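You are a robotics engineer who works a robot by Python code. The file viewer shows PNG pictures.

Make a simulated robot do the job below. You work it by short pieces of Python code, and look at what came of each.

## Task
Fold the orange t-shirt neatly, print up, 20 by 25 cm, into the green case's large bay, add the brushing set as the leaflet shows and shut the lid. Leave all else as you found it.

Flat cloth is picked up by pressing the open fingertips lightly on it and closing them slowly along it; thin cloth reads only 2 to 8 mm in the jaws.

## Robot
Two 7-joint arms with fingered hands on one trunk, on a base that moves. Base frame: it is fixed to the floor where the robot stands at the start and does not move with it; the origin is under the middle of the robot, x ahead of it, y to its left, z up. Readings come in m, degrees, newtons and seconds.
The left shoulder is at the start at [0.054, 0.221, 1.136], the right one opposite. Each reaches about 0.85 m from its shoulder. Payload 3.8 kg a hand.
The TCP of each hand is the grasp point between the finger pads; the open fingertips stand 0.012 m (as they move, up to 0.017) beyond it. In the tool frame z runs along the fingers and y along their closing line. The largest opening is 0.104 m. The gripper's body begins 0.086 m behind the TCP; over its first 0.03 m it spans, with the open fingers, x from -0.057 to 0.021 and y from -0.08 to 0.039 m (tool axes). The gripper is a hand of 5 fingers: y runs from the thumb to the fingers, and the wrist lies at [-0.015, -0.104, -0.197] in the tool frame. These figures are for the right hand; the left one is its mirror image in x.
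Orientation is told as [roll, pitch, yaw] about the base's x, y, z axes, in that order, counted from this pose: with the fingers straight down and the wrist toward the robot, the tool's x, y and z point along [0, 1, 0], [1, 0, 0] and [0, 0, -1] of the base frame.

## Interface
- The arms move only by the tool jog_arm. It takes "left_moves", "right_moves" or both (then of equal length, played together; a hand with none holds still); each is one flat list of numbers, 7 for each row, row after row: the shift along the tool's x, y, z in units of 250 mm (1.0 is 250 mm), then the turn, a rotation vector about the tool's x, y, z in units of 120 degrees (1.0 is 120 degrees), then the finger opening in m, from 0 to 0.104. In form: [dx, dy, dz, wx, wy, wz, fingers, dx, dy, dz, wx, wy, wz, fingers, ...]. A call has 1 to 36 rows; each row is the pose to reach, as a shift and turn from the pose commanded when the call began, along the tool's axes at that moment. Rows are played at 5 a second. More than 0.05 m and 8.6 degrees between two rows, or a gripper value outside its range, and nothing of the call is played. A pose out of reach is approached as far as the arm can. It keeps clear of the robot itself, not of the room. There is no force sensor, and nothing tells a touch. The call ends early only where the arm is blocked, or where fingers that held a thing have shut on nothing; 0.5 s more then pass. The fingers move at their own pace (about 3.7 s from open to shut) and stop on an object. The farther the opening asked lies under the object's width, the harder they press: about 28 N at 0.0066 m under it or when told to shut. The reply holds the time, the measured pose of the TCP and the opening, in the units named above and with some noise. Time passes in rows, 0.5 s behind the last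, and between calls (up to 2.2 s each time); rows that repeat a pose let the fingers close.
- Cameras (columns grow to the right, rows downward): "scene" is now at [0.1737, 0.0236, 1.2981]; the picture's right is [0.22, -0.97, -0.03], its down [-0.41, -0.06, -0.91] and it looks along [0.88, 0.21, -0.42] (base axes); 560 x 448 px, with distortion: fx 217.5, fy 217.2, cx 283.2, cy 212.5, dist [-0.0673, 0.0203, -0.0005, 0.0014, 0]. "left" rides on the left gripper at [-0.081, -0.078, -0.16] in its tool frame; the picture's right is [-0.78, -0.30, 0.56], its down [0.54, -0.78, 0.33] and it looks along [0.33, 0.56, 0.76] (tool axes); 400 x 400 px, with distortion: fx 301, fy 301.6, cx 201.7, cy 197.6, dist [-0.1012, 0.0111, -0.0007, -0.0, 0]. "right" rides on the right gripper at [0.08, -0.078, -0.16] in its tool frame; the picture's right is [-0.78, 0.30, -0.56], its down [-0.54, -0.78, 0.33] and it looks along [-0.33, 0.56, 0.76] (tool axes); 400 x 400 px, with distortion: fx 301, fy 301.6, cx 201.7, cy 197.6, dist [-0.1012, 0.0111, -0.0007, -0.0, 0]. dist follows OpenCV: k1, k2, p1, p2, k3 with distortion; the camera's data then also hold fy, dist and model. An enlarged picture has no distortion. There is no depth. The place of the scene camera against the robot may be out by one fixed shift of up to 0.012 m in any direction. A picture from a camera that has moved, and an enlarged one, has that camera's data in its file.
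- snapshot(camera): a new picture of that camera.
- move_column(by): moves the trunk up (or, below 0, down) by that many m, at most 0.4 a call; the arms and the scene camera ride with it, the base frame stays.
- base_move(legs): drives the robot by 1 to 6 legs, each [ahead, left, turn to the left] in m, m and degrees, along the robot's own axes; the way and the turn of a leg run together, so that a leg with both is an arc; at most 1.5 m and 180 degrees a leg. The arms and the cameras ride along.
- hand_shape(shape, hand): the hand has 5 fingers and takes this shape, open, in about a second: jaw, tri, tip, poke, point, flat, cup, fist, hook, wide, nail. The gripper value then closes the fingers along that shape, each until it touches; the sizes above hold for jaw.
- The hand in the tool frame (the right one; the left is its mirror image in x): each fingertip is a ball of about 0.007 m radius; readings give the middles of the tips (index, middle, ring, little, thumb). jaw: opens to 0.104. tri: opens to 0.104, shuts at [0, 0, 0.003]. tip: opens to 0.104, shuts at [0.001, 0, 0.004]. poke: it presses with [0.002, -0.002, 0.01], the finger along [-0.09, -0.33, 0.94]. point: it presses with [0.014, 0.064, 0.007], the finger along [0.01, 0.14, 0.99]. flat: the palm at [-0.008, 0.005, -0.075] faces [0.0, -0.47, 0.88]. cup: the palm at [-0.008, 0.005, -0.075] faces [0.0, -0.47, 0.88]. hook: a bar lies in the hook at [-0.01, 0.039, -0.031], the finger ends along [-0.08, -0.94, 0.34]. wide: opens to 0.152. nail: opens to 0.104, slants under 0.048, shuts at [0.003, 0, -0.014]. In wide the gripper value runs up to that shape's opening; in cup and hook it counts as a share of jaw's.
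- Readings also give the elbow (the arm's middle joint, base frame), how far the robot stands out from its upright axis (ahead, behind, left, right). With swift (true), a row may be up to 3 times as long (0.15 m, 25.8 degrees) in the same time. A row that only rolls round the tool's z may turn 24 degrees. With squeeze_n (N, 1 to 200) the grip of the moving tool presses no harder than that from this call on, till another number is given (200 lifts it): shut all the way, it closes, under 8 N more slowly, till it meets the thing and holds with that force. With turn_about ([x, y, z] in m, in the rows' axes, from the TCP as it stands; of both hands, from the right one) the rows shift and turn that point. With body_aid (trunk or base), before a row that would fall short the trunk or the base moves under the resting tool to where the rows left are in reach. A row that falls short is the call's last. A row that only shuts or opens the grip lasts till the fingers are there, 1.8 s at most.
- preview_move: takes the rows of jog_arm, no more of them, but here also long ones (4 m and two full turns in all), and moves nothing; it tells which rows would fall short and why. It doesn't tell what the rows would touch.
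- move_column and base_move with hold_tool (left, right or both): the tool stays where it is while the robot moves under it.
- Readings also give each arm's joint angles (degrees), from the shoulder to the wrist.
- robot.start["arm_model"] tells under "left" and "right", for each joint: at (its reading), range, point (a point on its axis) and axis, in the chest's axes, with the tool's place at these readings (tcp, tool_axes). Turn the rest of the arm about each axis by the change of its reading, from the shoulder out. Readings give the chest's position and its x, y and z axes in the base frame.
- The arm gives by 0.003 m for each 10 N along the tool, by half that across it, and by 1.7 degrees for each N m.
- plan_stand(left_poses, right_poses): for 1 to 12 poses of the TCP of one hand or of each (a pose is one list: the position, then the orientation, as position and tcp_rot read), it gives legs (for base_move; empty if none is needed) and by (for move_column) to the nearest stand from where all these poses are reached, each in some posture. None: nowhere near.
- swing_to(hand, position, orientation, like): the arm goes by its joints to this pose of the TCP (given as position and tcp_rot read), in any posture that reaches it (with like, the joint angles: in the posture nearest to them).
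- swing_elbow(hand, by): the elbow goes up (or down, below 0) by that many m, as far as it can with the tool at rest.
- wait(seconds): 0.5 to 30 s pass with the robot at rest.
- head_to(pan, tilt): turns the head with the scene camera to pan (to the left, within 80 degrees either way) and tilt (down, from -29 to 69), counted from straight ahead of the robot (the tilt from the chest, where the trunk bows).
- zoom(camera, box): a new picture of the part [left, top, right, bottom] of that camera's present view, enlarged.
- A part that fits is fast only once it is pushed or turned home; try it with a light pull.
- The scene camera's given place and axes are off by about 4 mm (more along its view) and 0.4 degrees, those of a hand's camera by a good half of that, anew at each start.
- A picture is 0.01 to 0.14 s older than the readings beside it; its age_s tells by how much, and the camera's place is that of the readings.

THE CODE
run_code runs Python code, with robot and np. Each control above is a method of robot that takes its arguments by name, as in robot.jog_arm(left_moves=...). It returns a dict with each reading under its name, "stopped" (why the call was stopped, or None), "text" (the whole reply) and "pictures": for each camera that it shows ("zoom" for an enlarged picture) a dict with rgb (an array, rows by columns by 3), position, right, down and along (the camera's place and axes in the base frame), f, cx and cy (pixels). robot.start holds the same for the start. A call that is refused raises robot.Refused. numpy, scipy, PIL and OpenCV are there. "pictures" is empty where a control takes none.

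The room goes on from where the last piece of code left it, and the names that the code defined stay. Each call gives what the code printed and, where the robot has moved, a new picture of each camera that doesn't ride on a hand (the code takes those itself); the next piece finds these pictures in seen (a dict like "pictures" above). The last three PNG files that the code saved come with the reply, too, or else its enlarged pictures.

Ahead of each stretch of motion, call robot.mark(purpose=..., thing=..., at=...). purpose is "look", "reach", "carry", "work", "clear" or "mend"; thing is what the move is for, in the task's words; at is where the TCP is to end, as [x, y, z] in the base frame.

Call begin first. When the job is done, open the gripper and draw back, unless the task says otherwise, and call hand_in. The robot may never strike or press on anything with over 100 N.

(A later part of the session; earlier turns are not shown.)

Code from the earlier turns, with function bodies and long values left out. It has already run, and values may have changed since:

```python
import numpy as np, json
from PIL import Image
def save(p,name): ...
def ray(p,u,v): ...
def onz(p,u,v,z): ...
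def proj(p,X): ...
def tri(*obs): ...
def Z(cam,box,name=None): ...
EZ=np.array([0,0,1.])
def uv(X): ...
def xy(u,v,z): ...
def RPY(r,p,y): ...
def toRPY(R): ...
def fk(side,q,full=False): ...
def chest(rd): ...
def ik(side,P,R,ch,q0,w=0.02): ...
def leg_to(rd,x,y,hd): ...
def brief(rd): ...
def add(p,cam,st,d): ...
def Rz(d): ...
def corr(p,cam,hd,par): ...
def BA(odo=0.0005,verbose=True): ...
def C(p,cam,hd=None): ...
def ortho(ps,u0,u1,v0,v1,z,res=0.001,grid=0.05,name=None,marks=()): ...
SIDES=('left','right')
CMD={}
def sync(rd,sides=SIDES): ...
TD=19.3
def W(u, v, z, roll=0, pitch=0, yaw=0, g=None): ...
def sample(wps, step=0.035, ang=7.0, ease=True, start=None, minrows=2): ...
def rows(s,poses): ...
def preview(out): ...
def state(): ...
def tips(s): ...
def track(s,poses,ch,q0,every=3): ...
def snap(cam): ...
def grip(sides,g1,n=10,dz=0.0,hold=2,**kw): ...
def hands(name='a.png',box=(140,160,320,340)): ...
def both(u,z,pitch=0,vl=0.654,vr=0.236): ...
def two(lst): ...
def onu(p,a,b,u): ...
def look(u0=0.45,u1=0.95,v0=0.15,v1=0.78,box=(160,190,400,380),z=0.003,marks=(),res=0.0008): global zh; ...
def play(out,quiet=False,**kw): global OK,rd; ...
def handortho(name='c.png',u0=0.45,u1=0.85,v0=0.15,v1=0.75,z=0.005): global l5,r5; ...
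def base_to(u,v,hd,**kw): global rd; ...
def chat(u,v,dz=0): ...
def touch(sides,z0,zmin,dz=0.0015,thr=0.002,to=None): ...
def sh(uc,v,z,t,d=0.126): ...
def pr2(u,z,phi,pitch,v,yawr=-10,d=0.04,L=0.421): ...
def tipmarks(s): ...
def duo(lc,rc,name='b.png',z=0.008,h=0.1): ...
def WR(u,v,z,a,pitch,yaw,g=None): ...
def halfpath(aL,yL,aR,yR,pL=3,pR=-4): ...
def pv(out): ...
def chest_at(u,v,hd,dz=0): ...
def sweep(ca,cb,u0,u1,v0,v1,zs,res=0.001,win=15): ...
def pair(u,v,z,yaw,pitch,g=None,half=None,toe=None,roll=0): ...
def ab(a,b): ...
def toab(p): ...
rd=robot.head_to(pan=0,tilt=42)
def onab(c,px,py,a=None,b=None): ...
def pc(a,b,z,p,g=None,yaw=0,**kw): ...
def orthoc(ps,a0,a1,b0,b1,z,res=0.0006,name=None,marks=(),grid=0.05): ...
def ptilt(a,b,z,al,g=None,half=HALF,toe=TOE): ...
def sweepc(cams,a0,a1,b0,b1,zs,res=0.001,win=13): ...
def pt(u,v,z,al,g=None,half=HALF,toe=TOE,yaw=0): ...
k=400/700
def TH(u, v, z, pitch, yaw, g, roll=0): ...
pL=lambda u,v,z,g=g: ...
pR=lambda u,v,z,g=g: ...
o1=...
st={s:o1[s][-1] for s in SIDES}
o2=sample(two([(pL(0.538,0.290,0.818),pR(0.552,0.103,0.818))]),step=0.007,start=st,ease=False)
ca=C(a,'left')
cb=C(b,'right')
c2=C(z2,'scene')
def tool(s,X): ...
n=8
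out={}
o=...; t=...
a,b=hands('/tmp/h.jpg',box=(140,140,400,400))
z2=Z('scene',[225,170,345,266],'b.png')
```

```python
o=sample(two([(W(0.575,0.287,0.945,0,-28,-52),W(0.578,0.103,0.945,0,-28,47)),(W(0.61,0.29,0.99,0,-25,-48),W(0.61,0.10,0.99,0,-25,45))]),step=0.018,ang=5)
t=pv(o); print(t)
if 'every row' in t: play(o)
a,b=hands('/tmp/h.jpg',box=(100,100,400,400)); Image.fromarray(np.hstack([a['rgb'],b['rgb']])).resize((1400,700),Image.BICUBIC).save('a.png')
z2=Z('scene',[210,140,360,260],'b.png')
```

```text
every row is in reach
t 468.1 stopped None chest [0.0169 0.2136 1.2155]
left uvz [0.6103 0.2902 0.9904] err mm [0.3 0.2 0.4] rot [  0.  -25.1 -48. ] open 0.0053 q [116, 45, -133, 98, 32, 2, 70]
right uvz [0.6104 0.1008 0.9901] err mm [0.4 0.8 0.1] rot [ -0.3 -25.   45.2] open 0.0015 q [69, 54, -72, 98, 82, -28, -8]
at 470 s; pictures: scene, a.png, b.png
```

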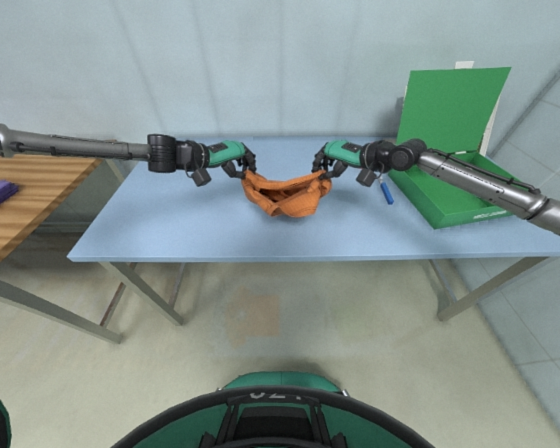

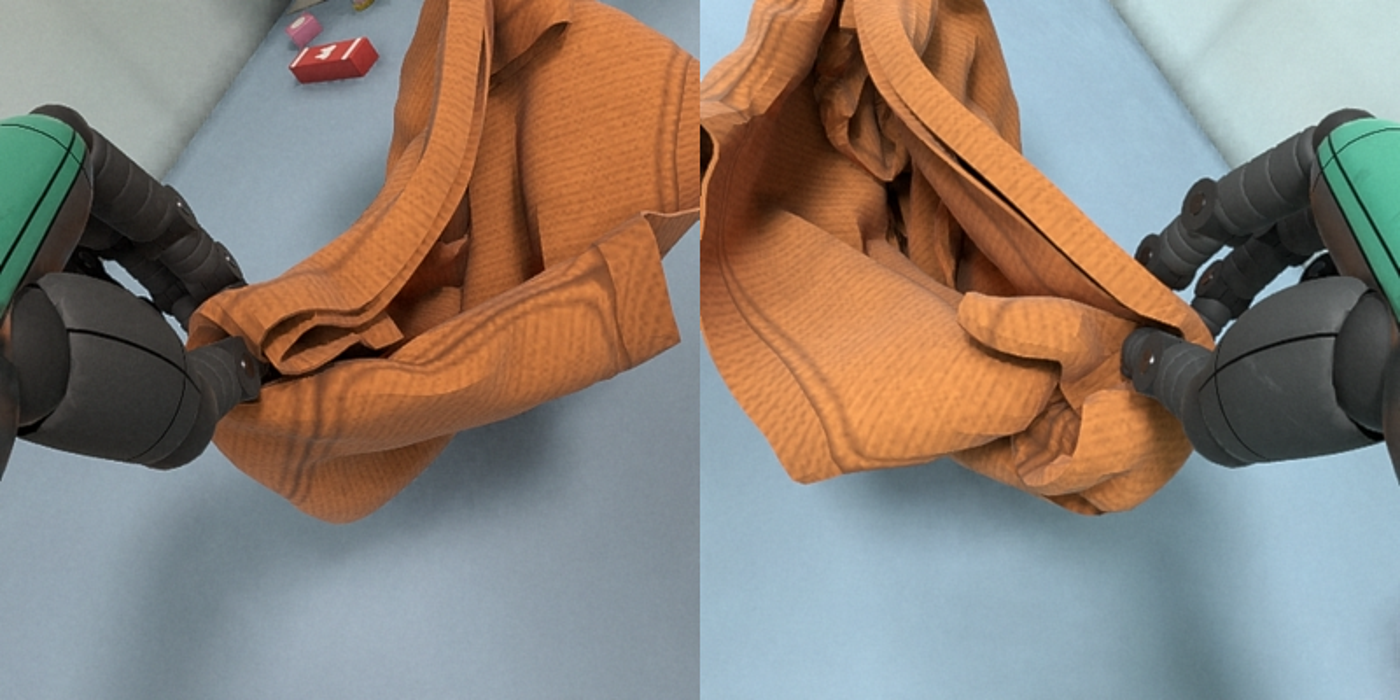

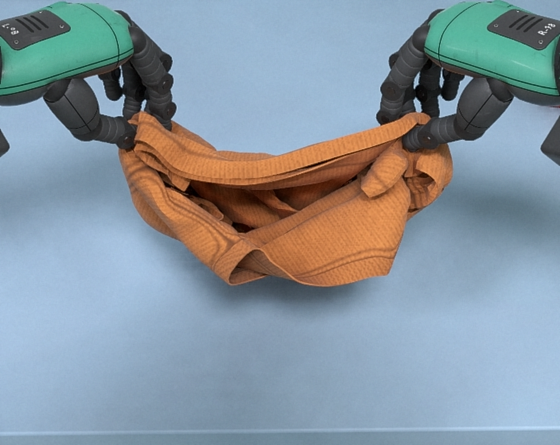

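```python
o=sample(two([(W(0.605,0.288,0.95,0,-27,-50),W(0.605,0.102,0.95,0,-27,46)),(W(0.585,0.285,0.895,0,-30,-55),W(0.585,0.105,0.895,0,-30,48))]),step=0.018,ang=5)
t=pv(o); print(t)
if 'every row' in t:
    play(o,quiet=True)
    P,R,g0=CMD['right']
    o1={'right':[[P,R,g] for g in [0.008,0.016,0.024,0.032,0.036]]}
    o2=sample({'right':[W(0.565,0.078,0.905,0,-30,48,0.04),W(0.535,0.085,0.94,0,-25,35,0.04)]},step=0.016,start={'right':o1['right'][-1]})
    o={'right':o1['right']+o2['right']}; t=pv(o); print(t)
    if 'every row' in t: play(o)
a,b=hands('/tmp/h.jpg',box=(100,100,400,400)); Image.fromarray(np.hstack([a['rgb'],b['rgb']])).resize((1400,700),Image.BICUBIC).save('a.png')
z2=Z('scene',[225,170,345,266],'b.png')
```

```text
every row is in reach
every row is in reach
t 479.8 stopped None chest [0.0168 0.2137 1.2151]
left uvz [0.585  0.2848 0.8954] err mm [-0.  -0.2  0.4] rot [  0.3 -29.9 -55.2] open 0.0053 q [87, 50, -113, 92, 24, 9, 55]
right uvz [0.5349 0.0857 0.9406] err mm [-0.1  0.7  0.6] rot [  0.1 -24.9  34.8] open 0.0386 q [42, 62, -55, 118, 40, -30, 28]
at 480 s; pictures: scene, a.png, b.png
```

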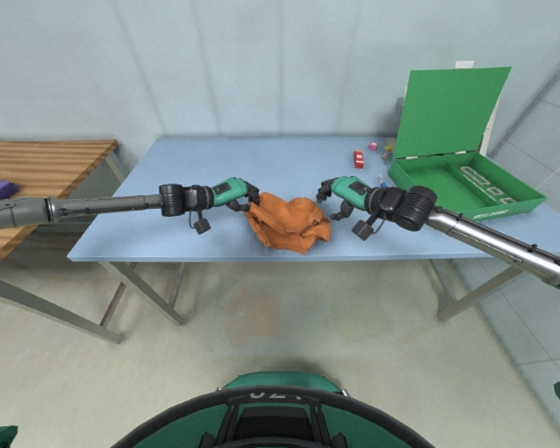

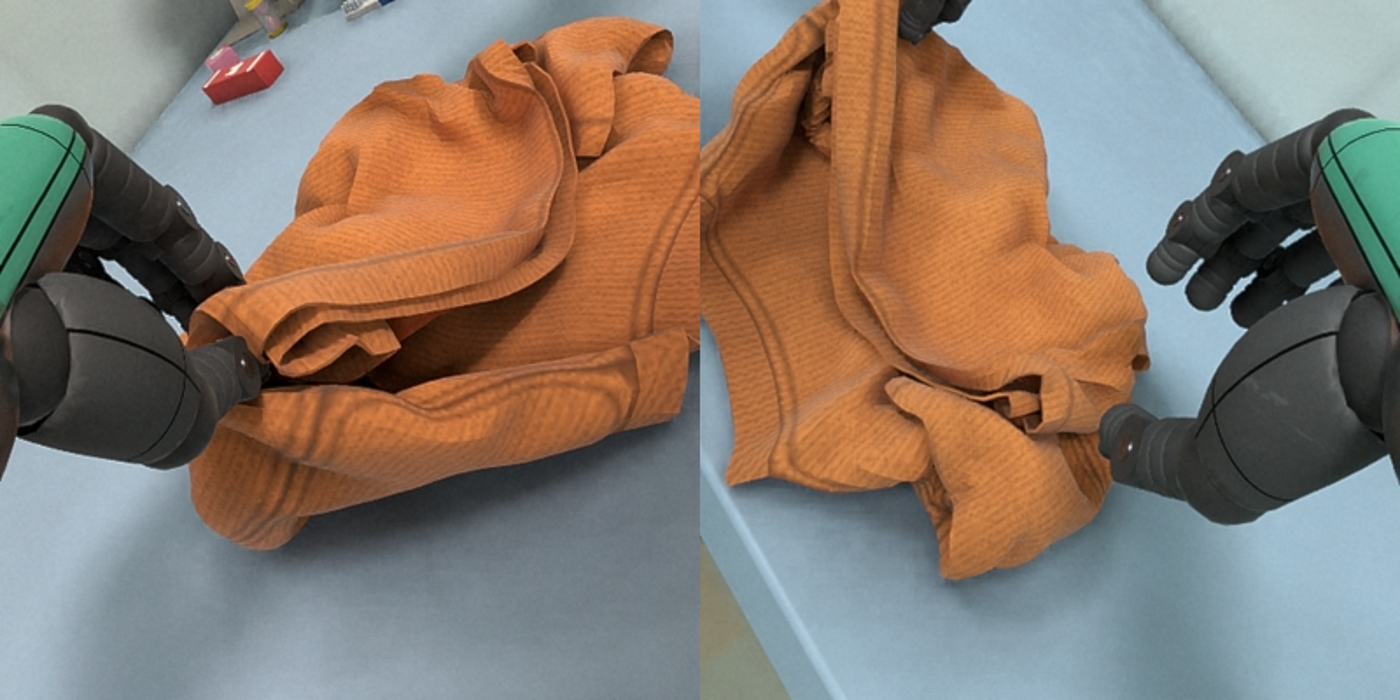

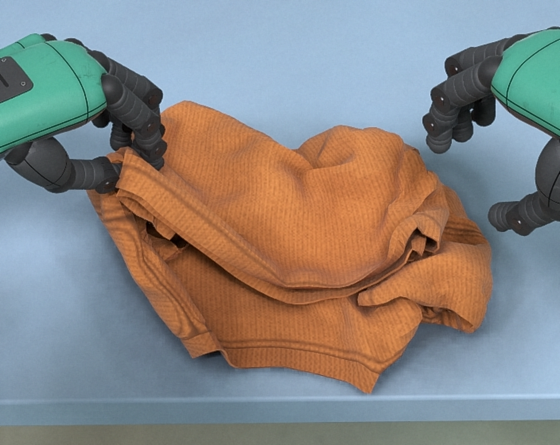

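```python
def dense(pl,n=200):
    pl=np.array(pl,float); d=np.r_[0,np.cumsum(np.linalg.norm(np.diff(pl,axis=0),axis=1))]; t=np.linspace(0,d[-1],n)
    return np.c_[np.interp(t,d,pl[:,0]),np.interp(t,d,pl[:,1])]
def curve(c1,pts,c2_,pl2):
    D=dense(pl2); out=[]
    for p in pts:
        res=[tri((c1,*p),(c2_,*q)) for q in D]; i=int(np.argmin([r[1][0] for r in res])); out.append((uv(res[i][0]).round(4),res[i][1][0],i))
    return out
ca=C(a,'left'); cb=C(b,'right'); c2=C(z2,'scene')
plL=np.array([(262,340),(300,305),(400,297),(480,283),(535,250),(553,200),(555,150),(540,90)])*k
plR=np.array([(133,0),(132,100),(137,200),(150,260),(170,310),(205,355),(250,380),(290,390)])*k
pts=[(160,215),(200,240),(250,275),(290,287),(340,286),(380,275)]
for x in curve(c2,pts,ca,plL): print('sL',x)
for x in curve(c2,pts,cb,plR): print('sR',x)
for x in curve(ca,plL[1:],cb,plR): print('LR',x)
print('neck R',uv(tri((c2,370,392),(cb,27*k,485*k))[0]))
```

```text
sL (array([0.5457, 0.2688, 0.8912]), 0.0001, 55)
sL (array([0.5465, 0.2458, 0.8672]), 0.0, 85)
sL (array([0.5348, 0.2147, 0.8474]), 0.0006, 128)
sL (array([0.551 , 0.1884, 0.8187]), 0.0032, 128)
sL (array([0.5774, 0.152 , 0.783 ]), 0.0014, 128)
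sL (array([0.6224, 0.1162, 0.7373]), 0.0001, 115)
sR (array([0.5526, 0.2698, 0.8838]), 0.0001, 23)
sR (array([0.5457, 0.2457, 0.8681]), 0.0001, 52)
sR (array([0.5519, 0.2151, 0.8254]), 0.0, 102)
sR (array([0.555 , 0.1884, 0.8086]), 0.0001, 132)
sR (array([0.5455, 0.156 , 0.822 ]), 0.0005, 157)
sR (array([0.4753, 0.1435, 0.9191]), 0.0, 121)
LR (array([0.553 , 0.2816, 0.9039]), 0.0021, 0)
LR (array([0.548 , 0.2598, 0.8811]), 0.0, 32)
LR (array([0.5454, 0.233 , 0.8545]), 0.0001, 71)
LR (array([0.541 , 0.2064, 0.8394]), 0.0001, 102)
LR (array([0.5308, 0.1981, 0.8528]), 0.0, 102)
LR (array([0.52  , 0.2014, 0.8749]), 0.0, 85)
LR (array([0.5119, 0.2074, 0.9001]), 0.0001, 60)
neck R [0.4748 0.1408 0.8051]
at 480 s; pictures: none, as the robot has not moved
```

```python
o=sample(two([(W(0.60,0.275,0.932,0,-30,-58),W(0.505,0.175,0.885,25,-55,25,0.04))]),step=0.018,ang=6)
t=pv(o); print(t)
R_=o['right'][-1][1]; print('axes',[uv(R_[:,i]).round(2) for i in range(3)])
```

```text
every row is in reach
axes [array([-0.7 ,  0.68,  0.24]), array([0.52, 0.24, 0.82]), array([ 0.49,  0.7 , -0.52])]
at 480 s; pictures: scene
```

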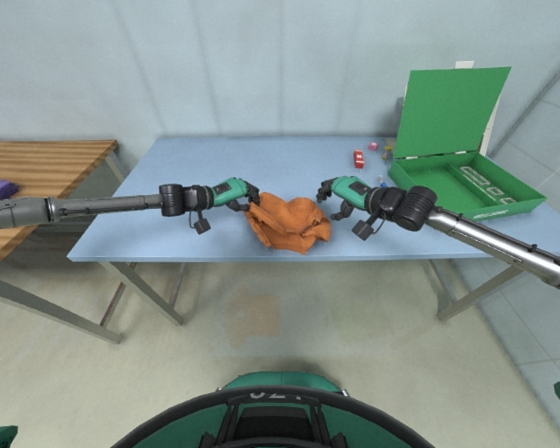

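```python
def AX(z,y):
    z=np.array(z,float); z/=np.linalg.norm(z); y=np.array(y,float); y-=z*(y@z); y/=np.linalg.norm(y)
    return Rz(TD)@np.c_[np.cross(y,z),y,z]
Rh=AX((0.78,0.28,-0.55),(0.58,-0.33,0.72))
o=sample(two([(W(0.60,0.275,0.93,0,-30,-58),[xy(0.505,0.185,0.90),Rh,0.04])]),step=0.018,ang=6)
t=pv(o); print(t)
if 'every row' in t: play(o)
a,b=hands('/tmp/h.jpg',box=(100,100,400,400)); Image.fromarray(np.hstack([a['rgb'],b['rgb']])).resize((1400,700),Image.BICUBIC).save('a.png')
z2=Z('scene',[225,170,345,266],'b.png'); print(tips('right'))
```

```text
every row is in reach
t 482.5 stopped None chest [0.017  0.2137 1.2154]
left uvz [0.6007 0.2747 0.9309] err mm [ 0.7 -0.3  0.9] rot [  0.3 -30.  -57.9] open 0.0053 q [97, 46, -120, 90, 24, 13, 62]
right uvz [0.5051 0.1856 0.9003] err mm [0.1 0.6 0.3] rot [ 37.8 -45.6 -27.7] open 0.0386 q [-12, 3, -30, 111, -83, -27, 101]
[[0.5246 0.1835 0.9202]
 [0.5251 0.1684 0.9128]
 [0.5235 0.1517 0.9076]
 [0.5151 0.1339 0.9094]
 [0.4901 0.1958 0.8788]]
at 483 s; pictures: scene, a.png, b.png
```

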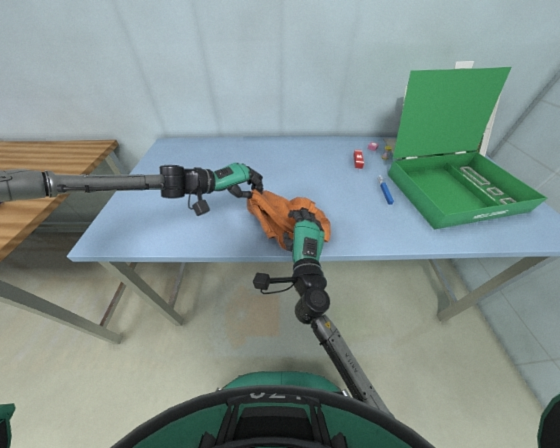

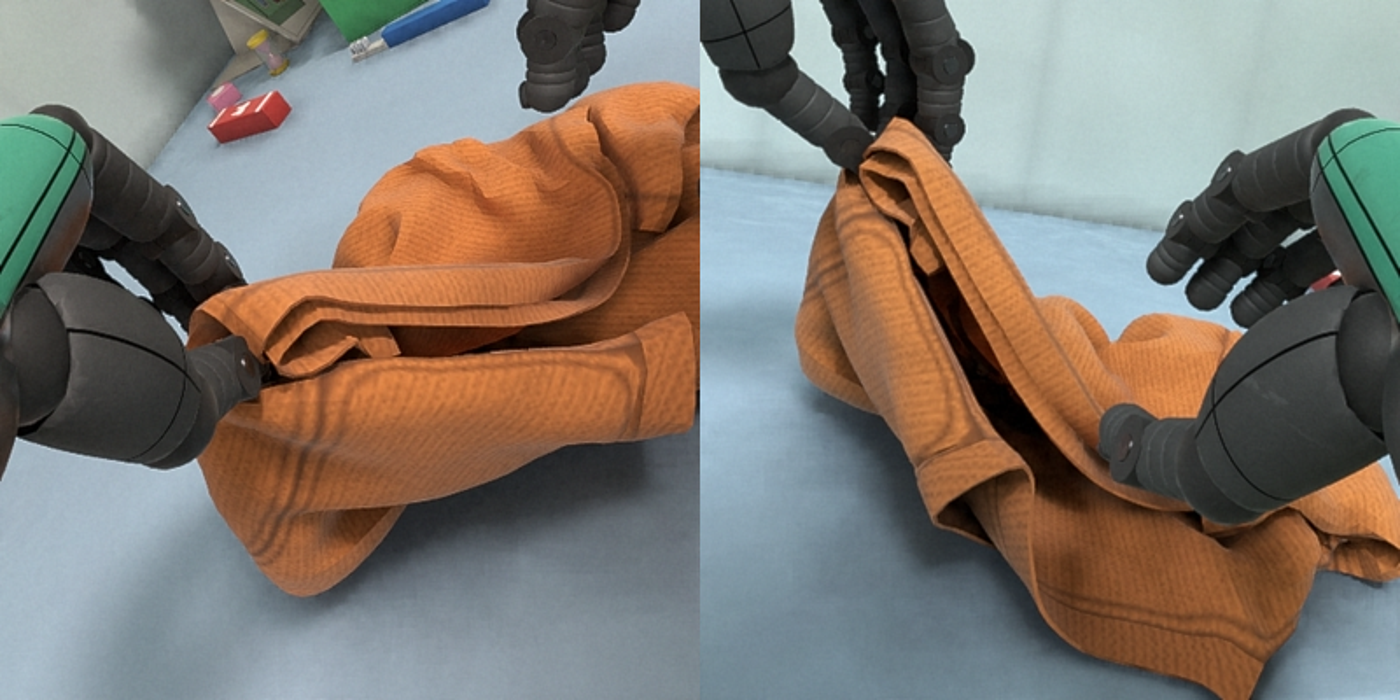

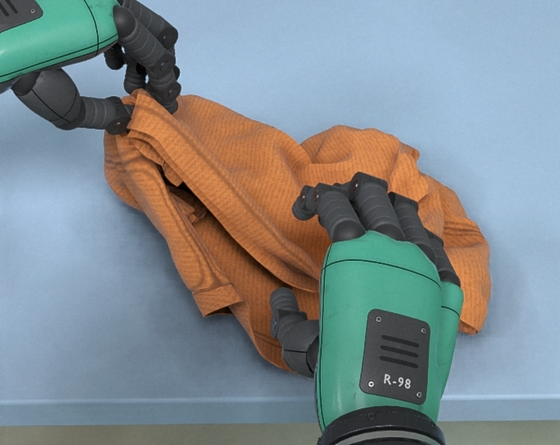

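```python
ca=C(a,'left'); cb=C(b,'right'); c2=C(z2,'scene')
plL=np.array([(390,327),(500,326),(570,318),(610,297),(627,250),(625,190)])*k
plR=np.array([(215,205),(240,265),(275,335),(320,400),(370,465),(420,500),(490,513)])*k
for x in curve(cb,plR[1:],ca,plL): print('RL',x)
for x in curve(c2,[(185,180),(225,232),(270,272),(315,292)],cb,plR): print('sR',x)
print('neck L',uv(tri((cb,218*k,465*k),(c2,193,292))[0]), uv(tri((cb,333*k,470*k),(c2,241,300))[0]))
print(uv(rd['right_elbow']))
```

```text
RL (array([0.5449, 0.2541, 0.9045]), 0.0, 51)
RL (array([0.5305, 0.2396, 0.8871]), 0.0004, 106)
RL (array([0.5427, 0.2203, 0.8608]), 0.0023, 107)
RL (array([0.5592, 0.1949, 0.8274]), 0.004, 107)
RL (array([0.5761, 0.1685, 0.7985]), 0.0018, 107)
RL (array([0.7187, 0.0769, 0.6885]), 0.0, 38)
sR (array([0.5734, 0.2548, 0.8935]), 0.0, 33)
sR (array([0.5558, 0.2304, 0.8641]), 0.0001, 84)
sR (array([0.5471, 0.2021, 0.8346]), 0.0001, 134)
sR (array([0.5424, 0.1724, 0.8191]), 0.0001, 174)
neck L [0.5233 0.251  0.8447] [0.5091 0.2187 0.8537]
[-0.0037 -0.0072  0.925 ]
at 483 s; pictures: none, as the robot has not moved
```

```python
def THR(u,v,z,R,g): return [xy(u,v,z)-R@np.array([0,-(g/2+0.008),0.0028]),R,g]
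Rh=AX((0.70,0.42,-0.58),(0.60,0.05,0.78))
o=sample({'right':[THR(0.505,0.178,0.85,Rh,0.045),THR(0.527,0.194,0.829,Rh,0.045)]},step=0.012,ang=5)
t=pv(o); print(t)
if 'every row' in t: play(o)
a,b=hands('/tmp/h.jpg',box=(100,100,400,400)); Image.fromarray(np.hstack([a['rgb'],b['rgb']])).resize((1400,700),Image.BICUBIC).save('a.png')
z2=Z('scene',[225,170,345,266],'b.png'); print(tips('right'),uv(rd['right_elbow']))
```

```text
every row is in reach
t 485.0 stopped None chest [0.017  0.2136 1.215 ]
left uvz [0.6006 0.2748 0.9309] err mm [ 0.6 -0.2  0.9] rot [  0.3 -30.  -57.9] open 0.0053 q [97, 46, -120, 90, 24, 13, 62]
right uvz [0.5443 0.1949 0.855 ] err mm [0.5 0.4 0.4] rot [ 21.1 -51.9   4.7] open 0.0429 q [3, 17, -33, 98, -93, -12, 119]
[[0.5621 0.2039 0.8771]
 [0.5703 0.1881 0.8742]
 [0.5731 0.1722 0.8715]
 [0.5711 0.1521 0.8763]
 [0.5281 0.1947 0.8294]] [ 0.0689 -0.0782  0.9278]
at 485 s; pictures: scene, a.png, b.png
```

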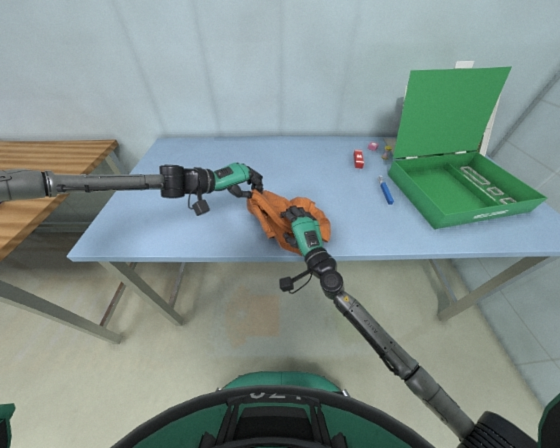

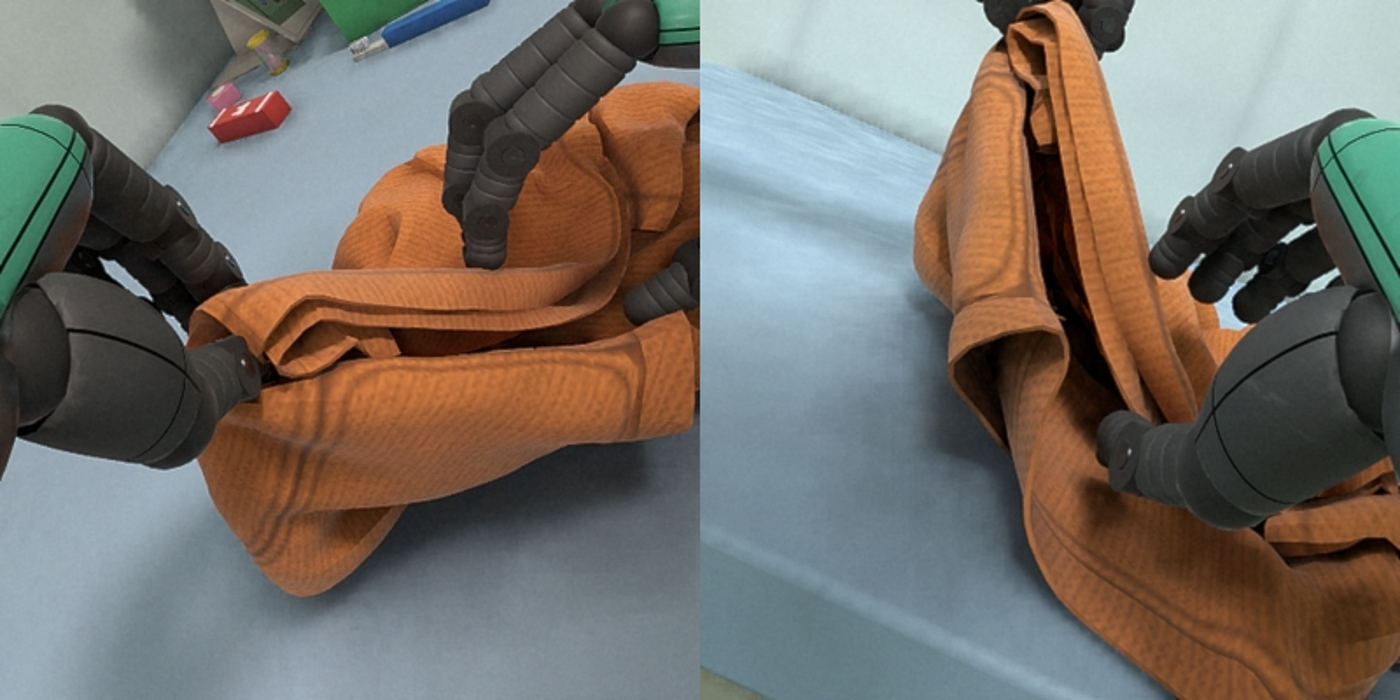

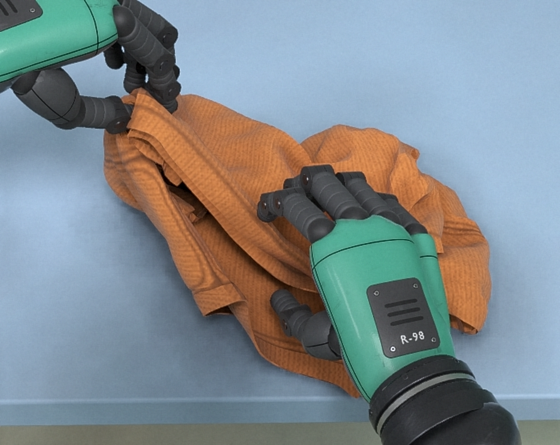

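```python
Rh2=AX((0.72,0.45,-0.47),(0.6,-0.3,0.66))
o=sample({'right':[THR(0.540,0.211,0.831,Rh2,0.045),THR(0.563,0.222,0.833,Rh2,0.045)]},step=0.009,ang=5)
t=pv(o); print(t)
if 'every row' in t: play(o)
a,b=hands('/tmp/h.jpg',box=(100,100,400,400)); Image.fromarray(np.hstack([a['rgb'],b['rgb']])).resize((1400,700),Image.BICUBIC).save('a.png')
z2=Z('scene',[225,170,345,266],'b.png'); print(tips('right'),uv(rd['right_elbow']))
```

```text
every row is in reach
t 487.5 stopped None chest [0.0169 0.2136 1.2149]
left uvz [0.6005 0.2748 0.9307] err mm [ 0.5 -0.2  0.7] rot [  0.3 -30.  -57.9] open 0.0053 q [97, 46, -120, 90, 24, 13, 62]
right uvz [0.5812 0.2115 0.8562] err mm [0.5 0.3 0.7] rot [ 47.6 -44.3 -25.5] open 0.0431 q [11, 12, -40, 88, -90, -28, 136]
[[0.6012 0.2097 0.8781]
 [0.6062 0.1947 0.8696]
 [0.6059 0.1803 0.8618]
 [0.6004 0.1603 0.8603]
 [0.5641 0.2222 0.8336]] [ 0.108  -0.0515  0.9269]
at 488 s; pictures: scene, a.png, b.png
```

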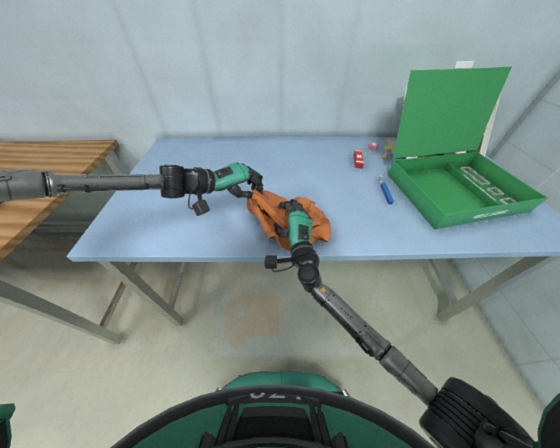

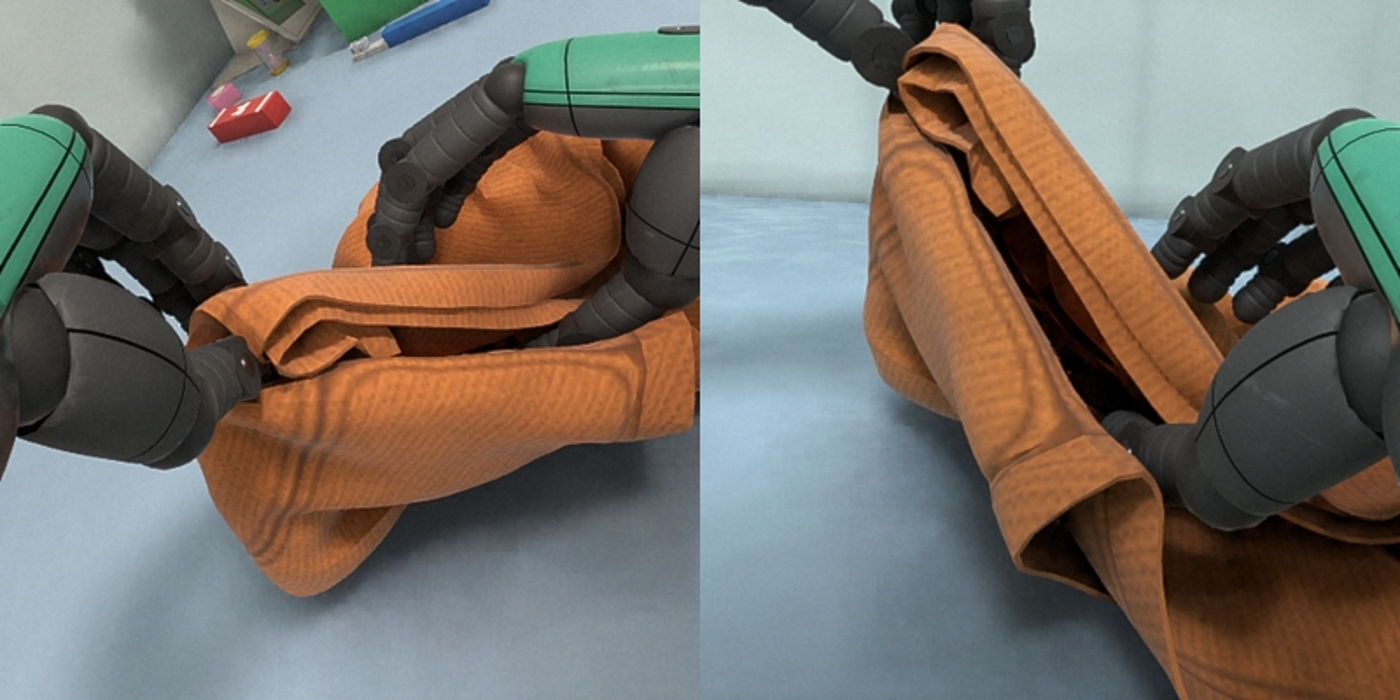

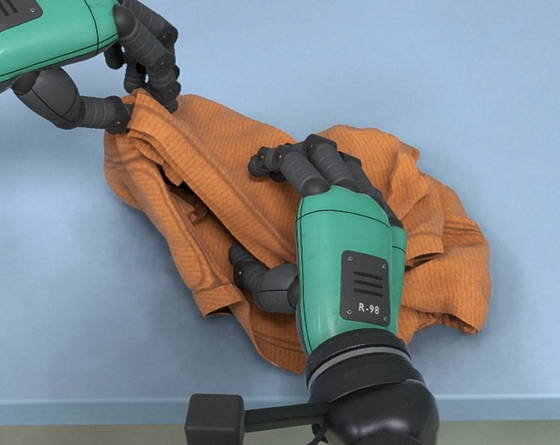

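```python
grip(['right'],0.0,n=9,dz=0.004,hold=2)
if rd['right_opening']>0.0003:
    P,R,g0=CMD['left']
    o1=[[P,R,g] for g in [0.008,0.016,0.024,0.032,0.036]]
    o2=sample({'left':[W(0.585,0.315,0.945,0,-30,-58,0.04),W(0.54,0.33,0.95,0,-25,-65,0.04)]},step=0.018,start={'left':o1[-1]})
    o={'left':o1+o2['left']}; t=pv(o); print(t)
    if 'every row' in t: play(o)
a,b=hands('/tmp/h.jpg',box=(100,100,400,400)); Image.fromarray(np.hstack([a['rgb'],b['rgb']])).resize((1400,700),Image.BICUBIC).save('a.png')
z2=Z('scene',[225,170,345,266],'b.png')
```

```text
t 491.1 stopped None chest [0.017  0.2136 1.215 ]
left uvz [0.6006 0.2748 0.9308] err mm [ 0.6 -0.2  0.8] rot [  0.3 -30.  -57.9] open 0.0053 q [97, 46, -120, 90, 24, 13, 62]
right uvz [0.5813 0.2118 0.8601] err mm [0.6 0.6 0.6] rot [ 47.6 -44.3 -25.5] open 0.0032 q [11, 12, -39, 88, -89, -27, 135]
every row is in reach
t 495.7 stopped None chest [0.0168 0.2138 1.2151]
left uvz [0.5405 0.3304 0.9504] err mm [0.5 0.4 0.4] rot [  0.  -25.2 -64.7] open 0.0395 q [113, 55, -136, 101, 8, 21, 75]
right uvz [0.5812 0.2118 0.86  ] err mm [0.5 0.6 0.5] rot [ 47.6 -44.3 -25.4] open 0.0021 q [11, 12, -39, 88, -89, -27, 135]
at 496 s; pictures: scene, a.png, b.png
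```

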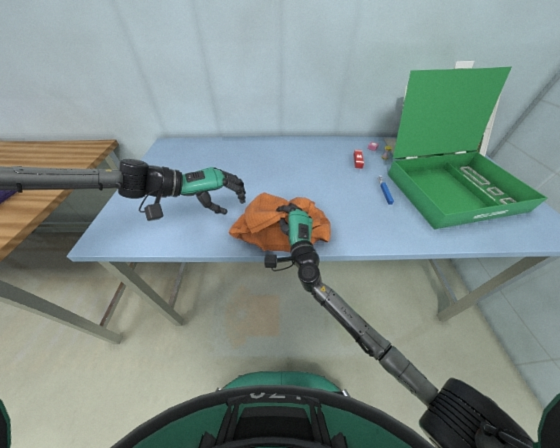

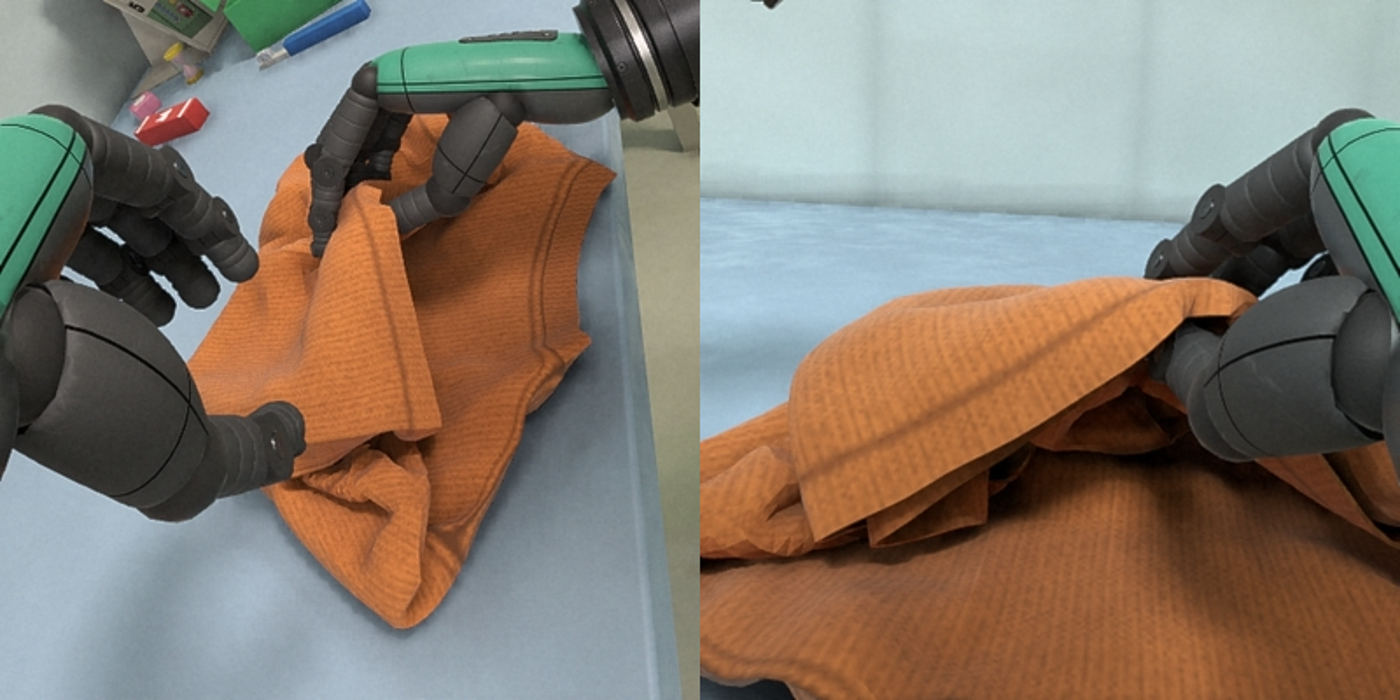

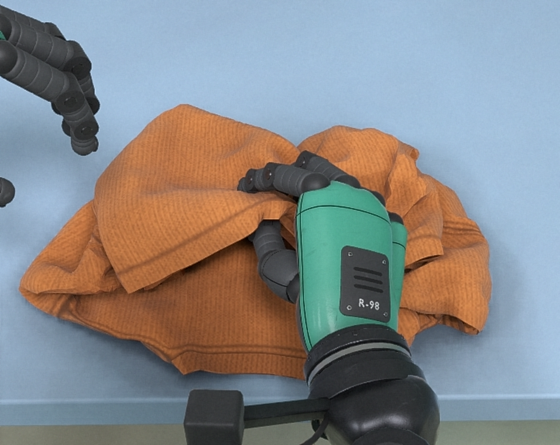

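```python
robot.mark(purpose='mend',thing='orange t-shirt (open the half fold)',at=xy(0.67,0.19,1.0).tolist())
o=sample({'right':[W(0.60,0.203,0.915,25,-40,-5),W(0.665,0.19,1.0,0,-25,15)]},step=0.02,ang=6)
t=pv(o); print(t)
if 'every row' in t: play(o)
l5=snap('left'); r5=snap('right'); Image.fromarray(np.hstack([l5['rgb'],r5['rgb']])).resize((1400,700),Image.BICUBIC).save('a.png')
look(0.42,0.85,-0.05,0.45,box=(205,140,365,268)); print(uv(rd['right_elbow']))
```

```text
every row is in reach
t 498.4 stopped None chest [0.017  0.2136 1.2151]
left uvz [0.5407 0.33   0.9501] err mm [0.7 0.  0.1] rot [  0.  -25.1 -64.7] open 0.0395 q [113, 55, -136, 101, 9, 21, 75]
right uvz [0.6653 0.1909 1.0012] err mm [0.3 0.9 1.2] rot [ -0. -25.  15.] open 0.0019 q [58, 24, -56, 93, 17, -57, 44]
[ 0.284  -0.1089  1.0618]
at 499 s; pictures: scene, a.png, b.png, c.png
```

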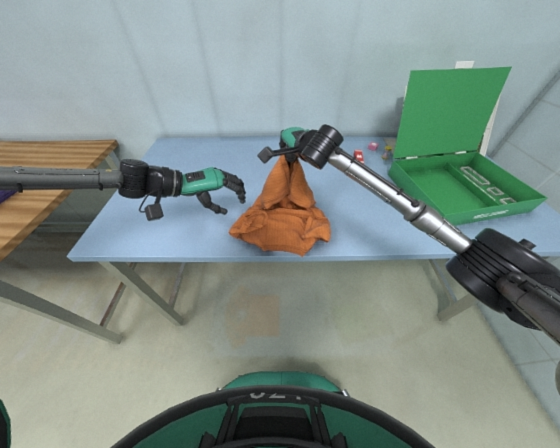

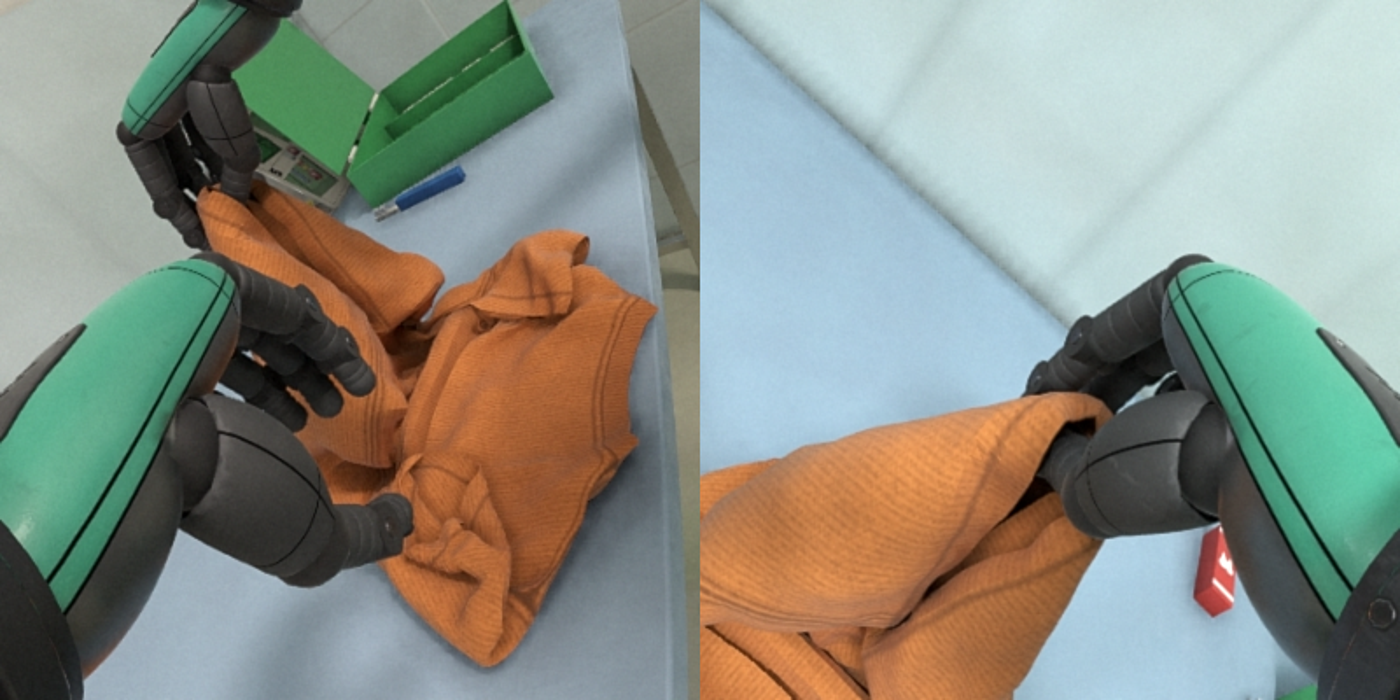

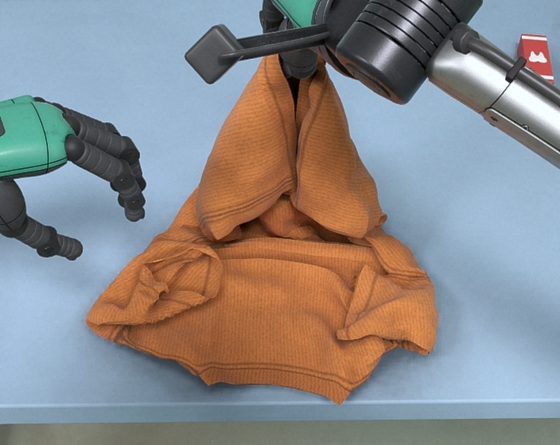

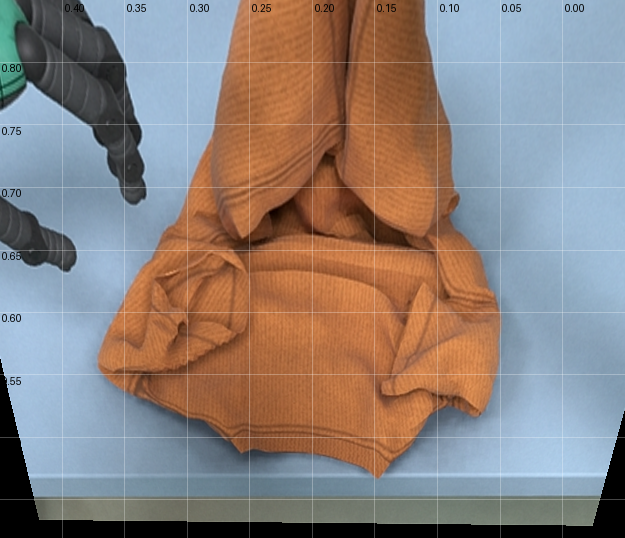

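```python
z2=Z('scene',[250,165,325,225],'b.png')
a=Z('left',[170,130,310,290]); b=Z('right',[0,250,150,400])
Image.fromarray(np.hstack([a['rgb'],b['rgb']])).resize((1400,700),Image.BICUBIC).save('a.png')
```

```text
at 499 s; pictures: b.png, a.png
```

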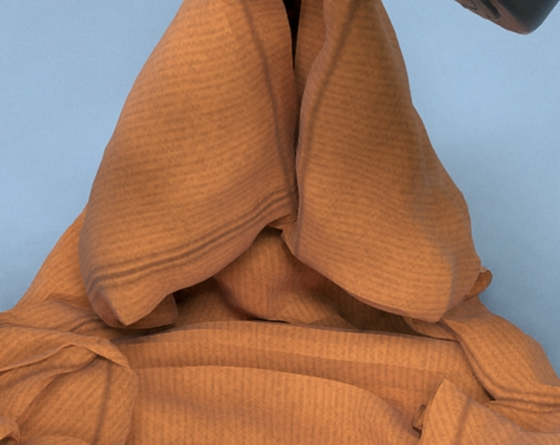

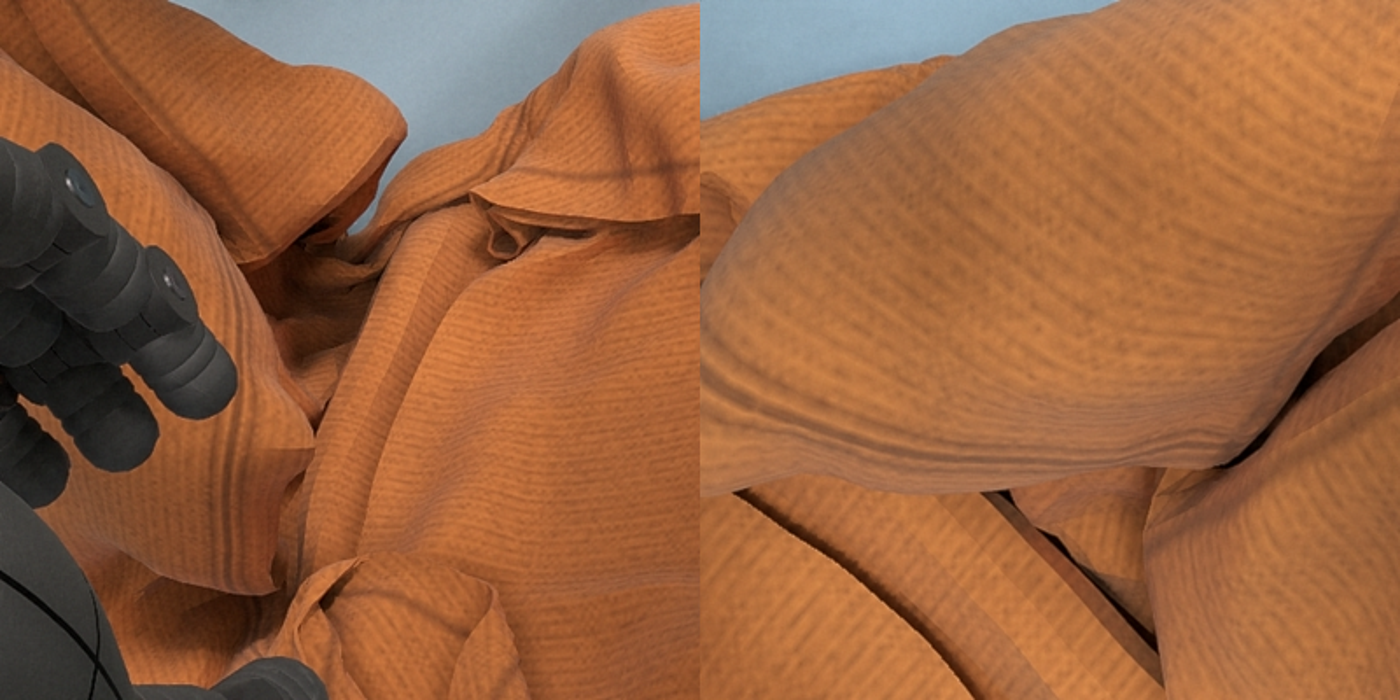

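```python
c2=C(z2,'scene'); ca=C(a,'left'); cb=C(b,'right')
for n_,o_ in [('L seam end',[(c2,285,205),(cb,470*k,445*k)]),('L corner',[(c2,297,215),(cb,528*k,465*k)]),('R corner',[(c2,283,235),(cb,445*k,535*k)]),('R corner b',[(c2,283,235),(ca,238*k,267*k)]),('L low',[(c2,122,327),(ca,313*k,440*k)]),('R low',[(c2,437,322),(ca,405*k,130*k)])]:
    X,e=tri(*o_); print(n_,uv(X).round(4),e,round(float(np.linalg.norm(X-CMD['right'][0])),3))
```

```text
L seam end [0.6314 0.188  0.9019] [0.0034, 0.0034] 0.104
L corner [0.6386 0.179  0.8922] [0.0007, 0.0007] 0.112
R corner [0.618  0.1862 0.8993] [0.0002, 0.0002] 0.111
R corner b [0.6373 0.1856 0.8853] [0.0026, 0.0026] 0.118
L low [0.593  0.2514 0.878 ] [0.004, 0.004] 0.154
R low [0.6062 0.122  0.8664] [0.0041, 0.0041] 0.161
at 499 s; pictures: none, as the robot has not moved
```

```python
o1=sample({'right':[W(0.71,0.19,0.95,0,-24,15),W(0.745,0.19,0.875,0,-22,15)]},step=0.025)
P,R,_=o1['right'][-1]
o2=[[P,R,g] for g in [0.008,0.016,0.024,0.032]]
o3=sample({'right':[W(0.745,0.175,0.93,0,-22,17,0.04),W(0.66,0.10,0.95,0,-15,25,0.05),W(0.555,0.06,0.91,0,-10,30,0.055)]},step=0.035,start={'right':o2[-1]})
R_=o1['right']+o2+o3['right']
oL=sample({'left':[W(0.56,0.335,0.91,0,-10,-30,0.055)]},step=0.012,ang=3)['left']
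L_=[list(CMD['left'])]*(len(R_)-len(oL))+oL
o={'left':L_,'right':R_}; t=pv(o); print(t,len(R_))
if 'every row' in t: play(o)
l5=snap('left'); r5=snap('right'); Image.fromarray(np.hstack([l5['rgb'],r5['rgb']])).resize((1400,700),Image.BICUBIC).save('a.png')
look(0.42,0.85,-0.05,0.45,box=(215,170,355,282))
```

```text
every row is in reach 24
t 504.0 stopped None chest [0.0168 0.2134 1.2155]
left uvz [0.56   0.3349 0.9105] err mm [-0.  -0.1  0.5] rot [  0.3 -10.2 -29.9] open 0.0534 q [120, 42, -144, 109, 28, -20, 88]
right uvz [0.5545 0.0599 0.9109] err mm [-0.5 -0.1  0.9] rot [  0.1 -10.2  29.9] open 0.0543 q [50, 55, -58, 109, 50, -46, 22]
at 504 s; pictures: scene, a.png, b.png, c.png
```

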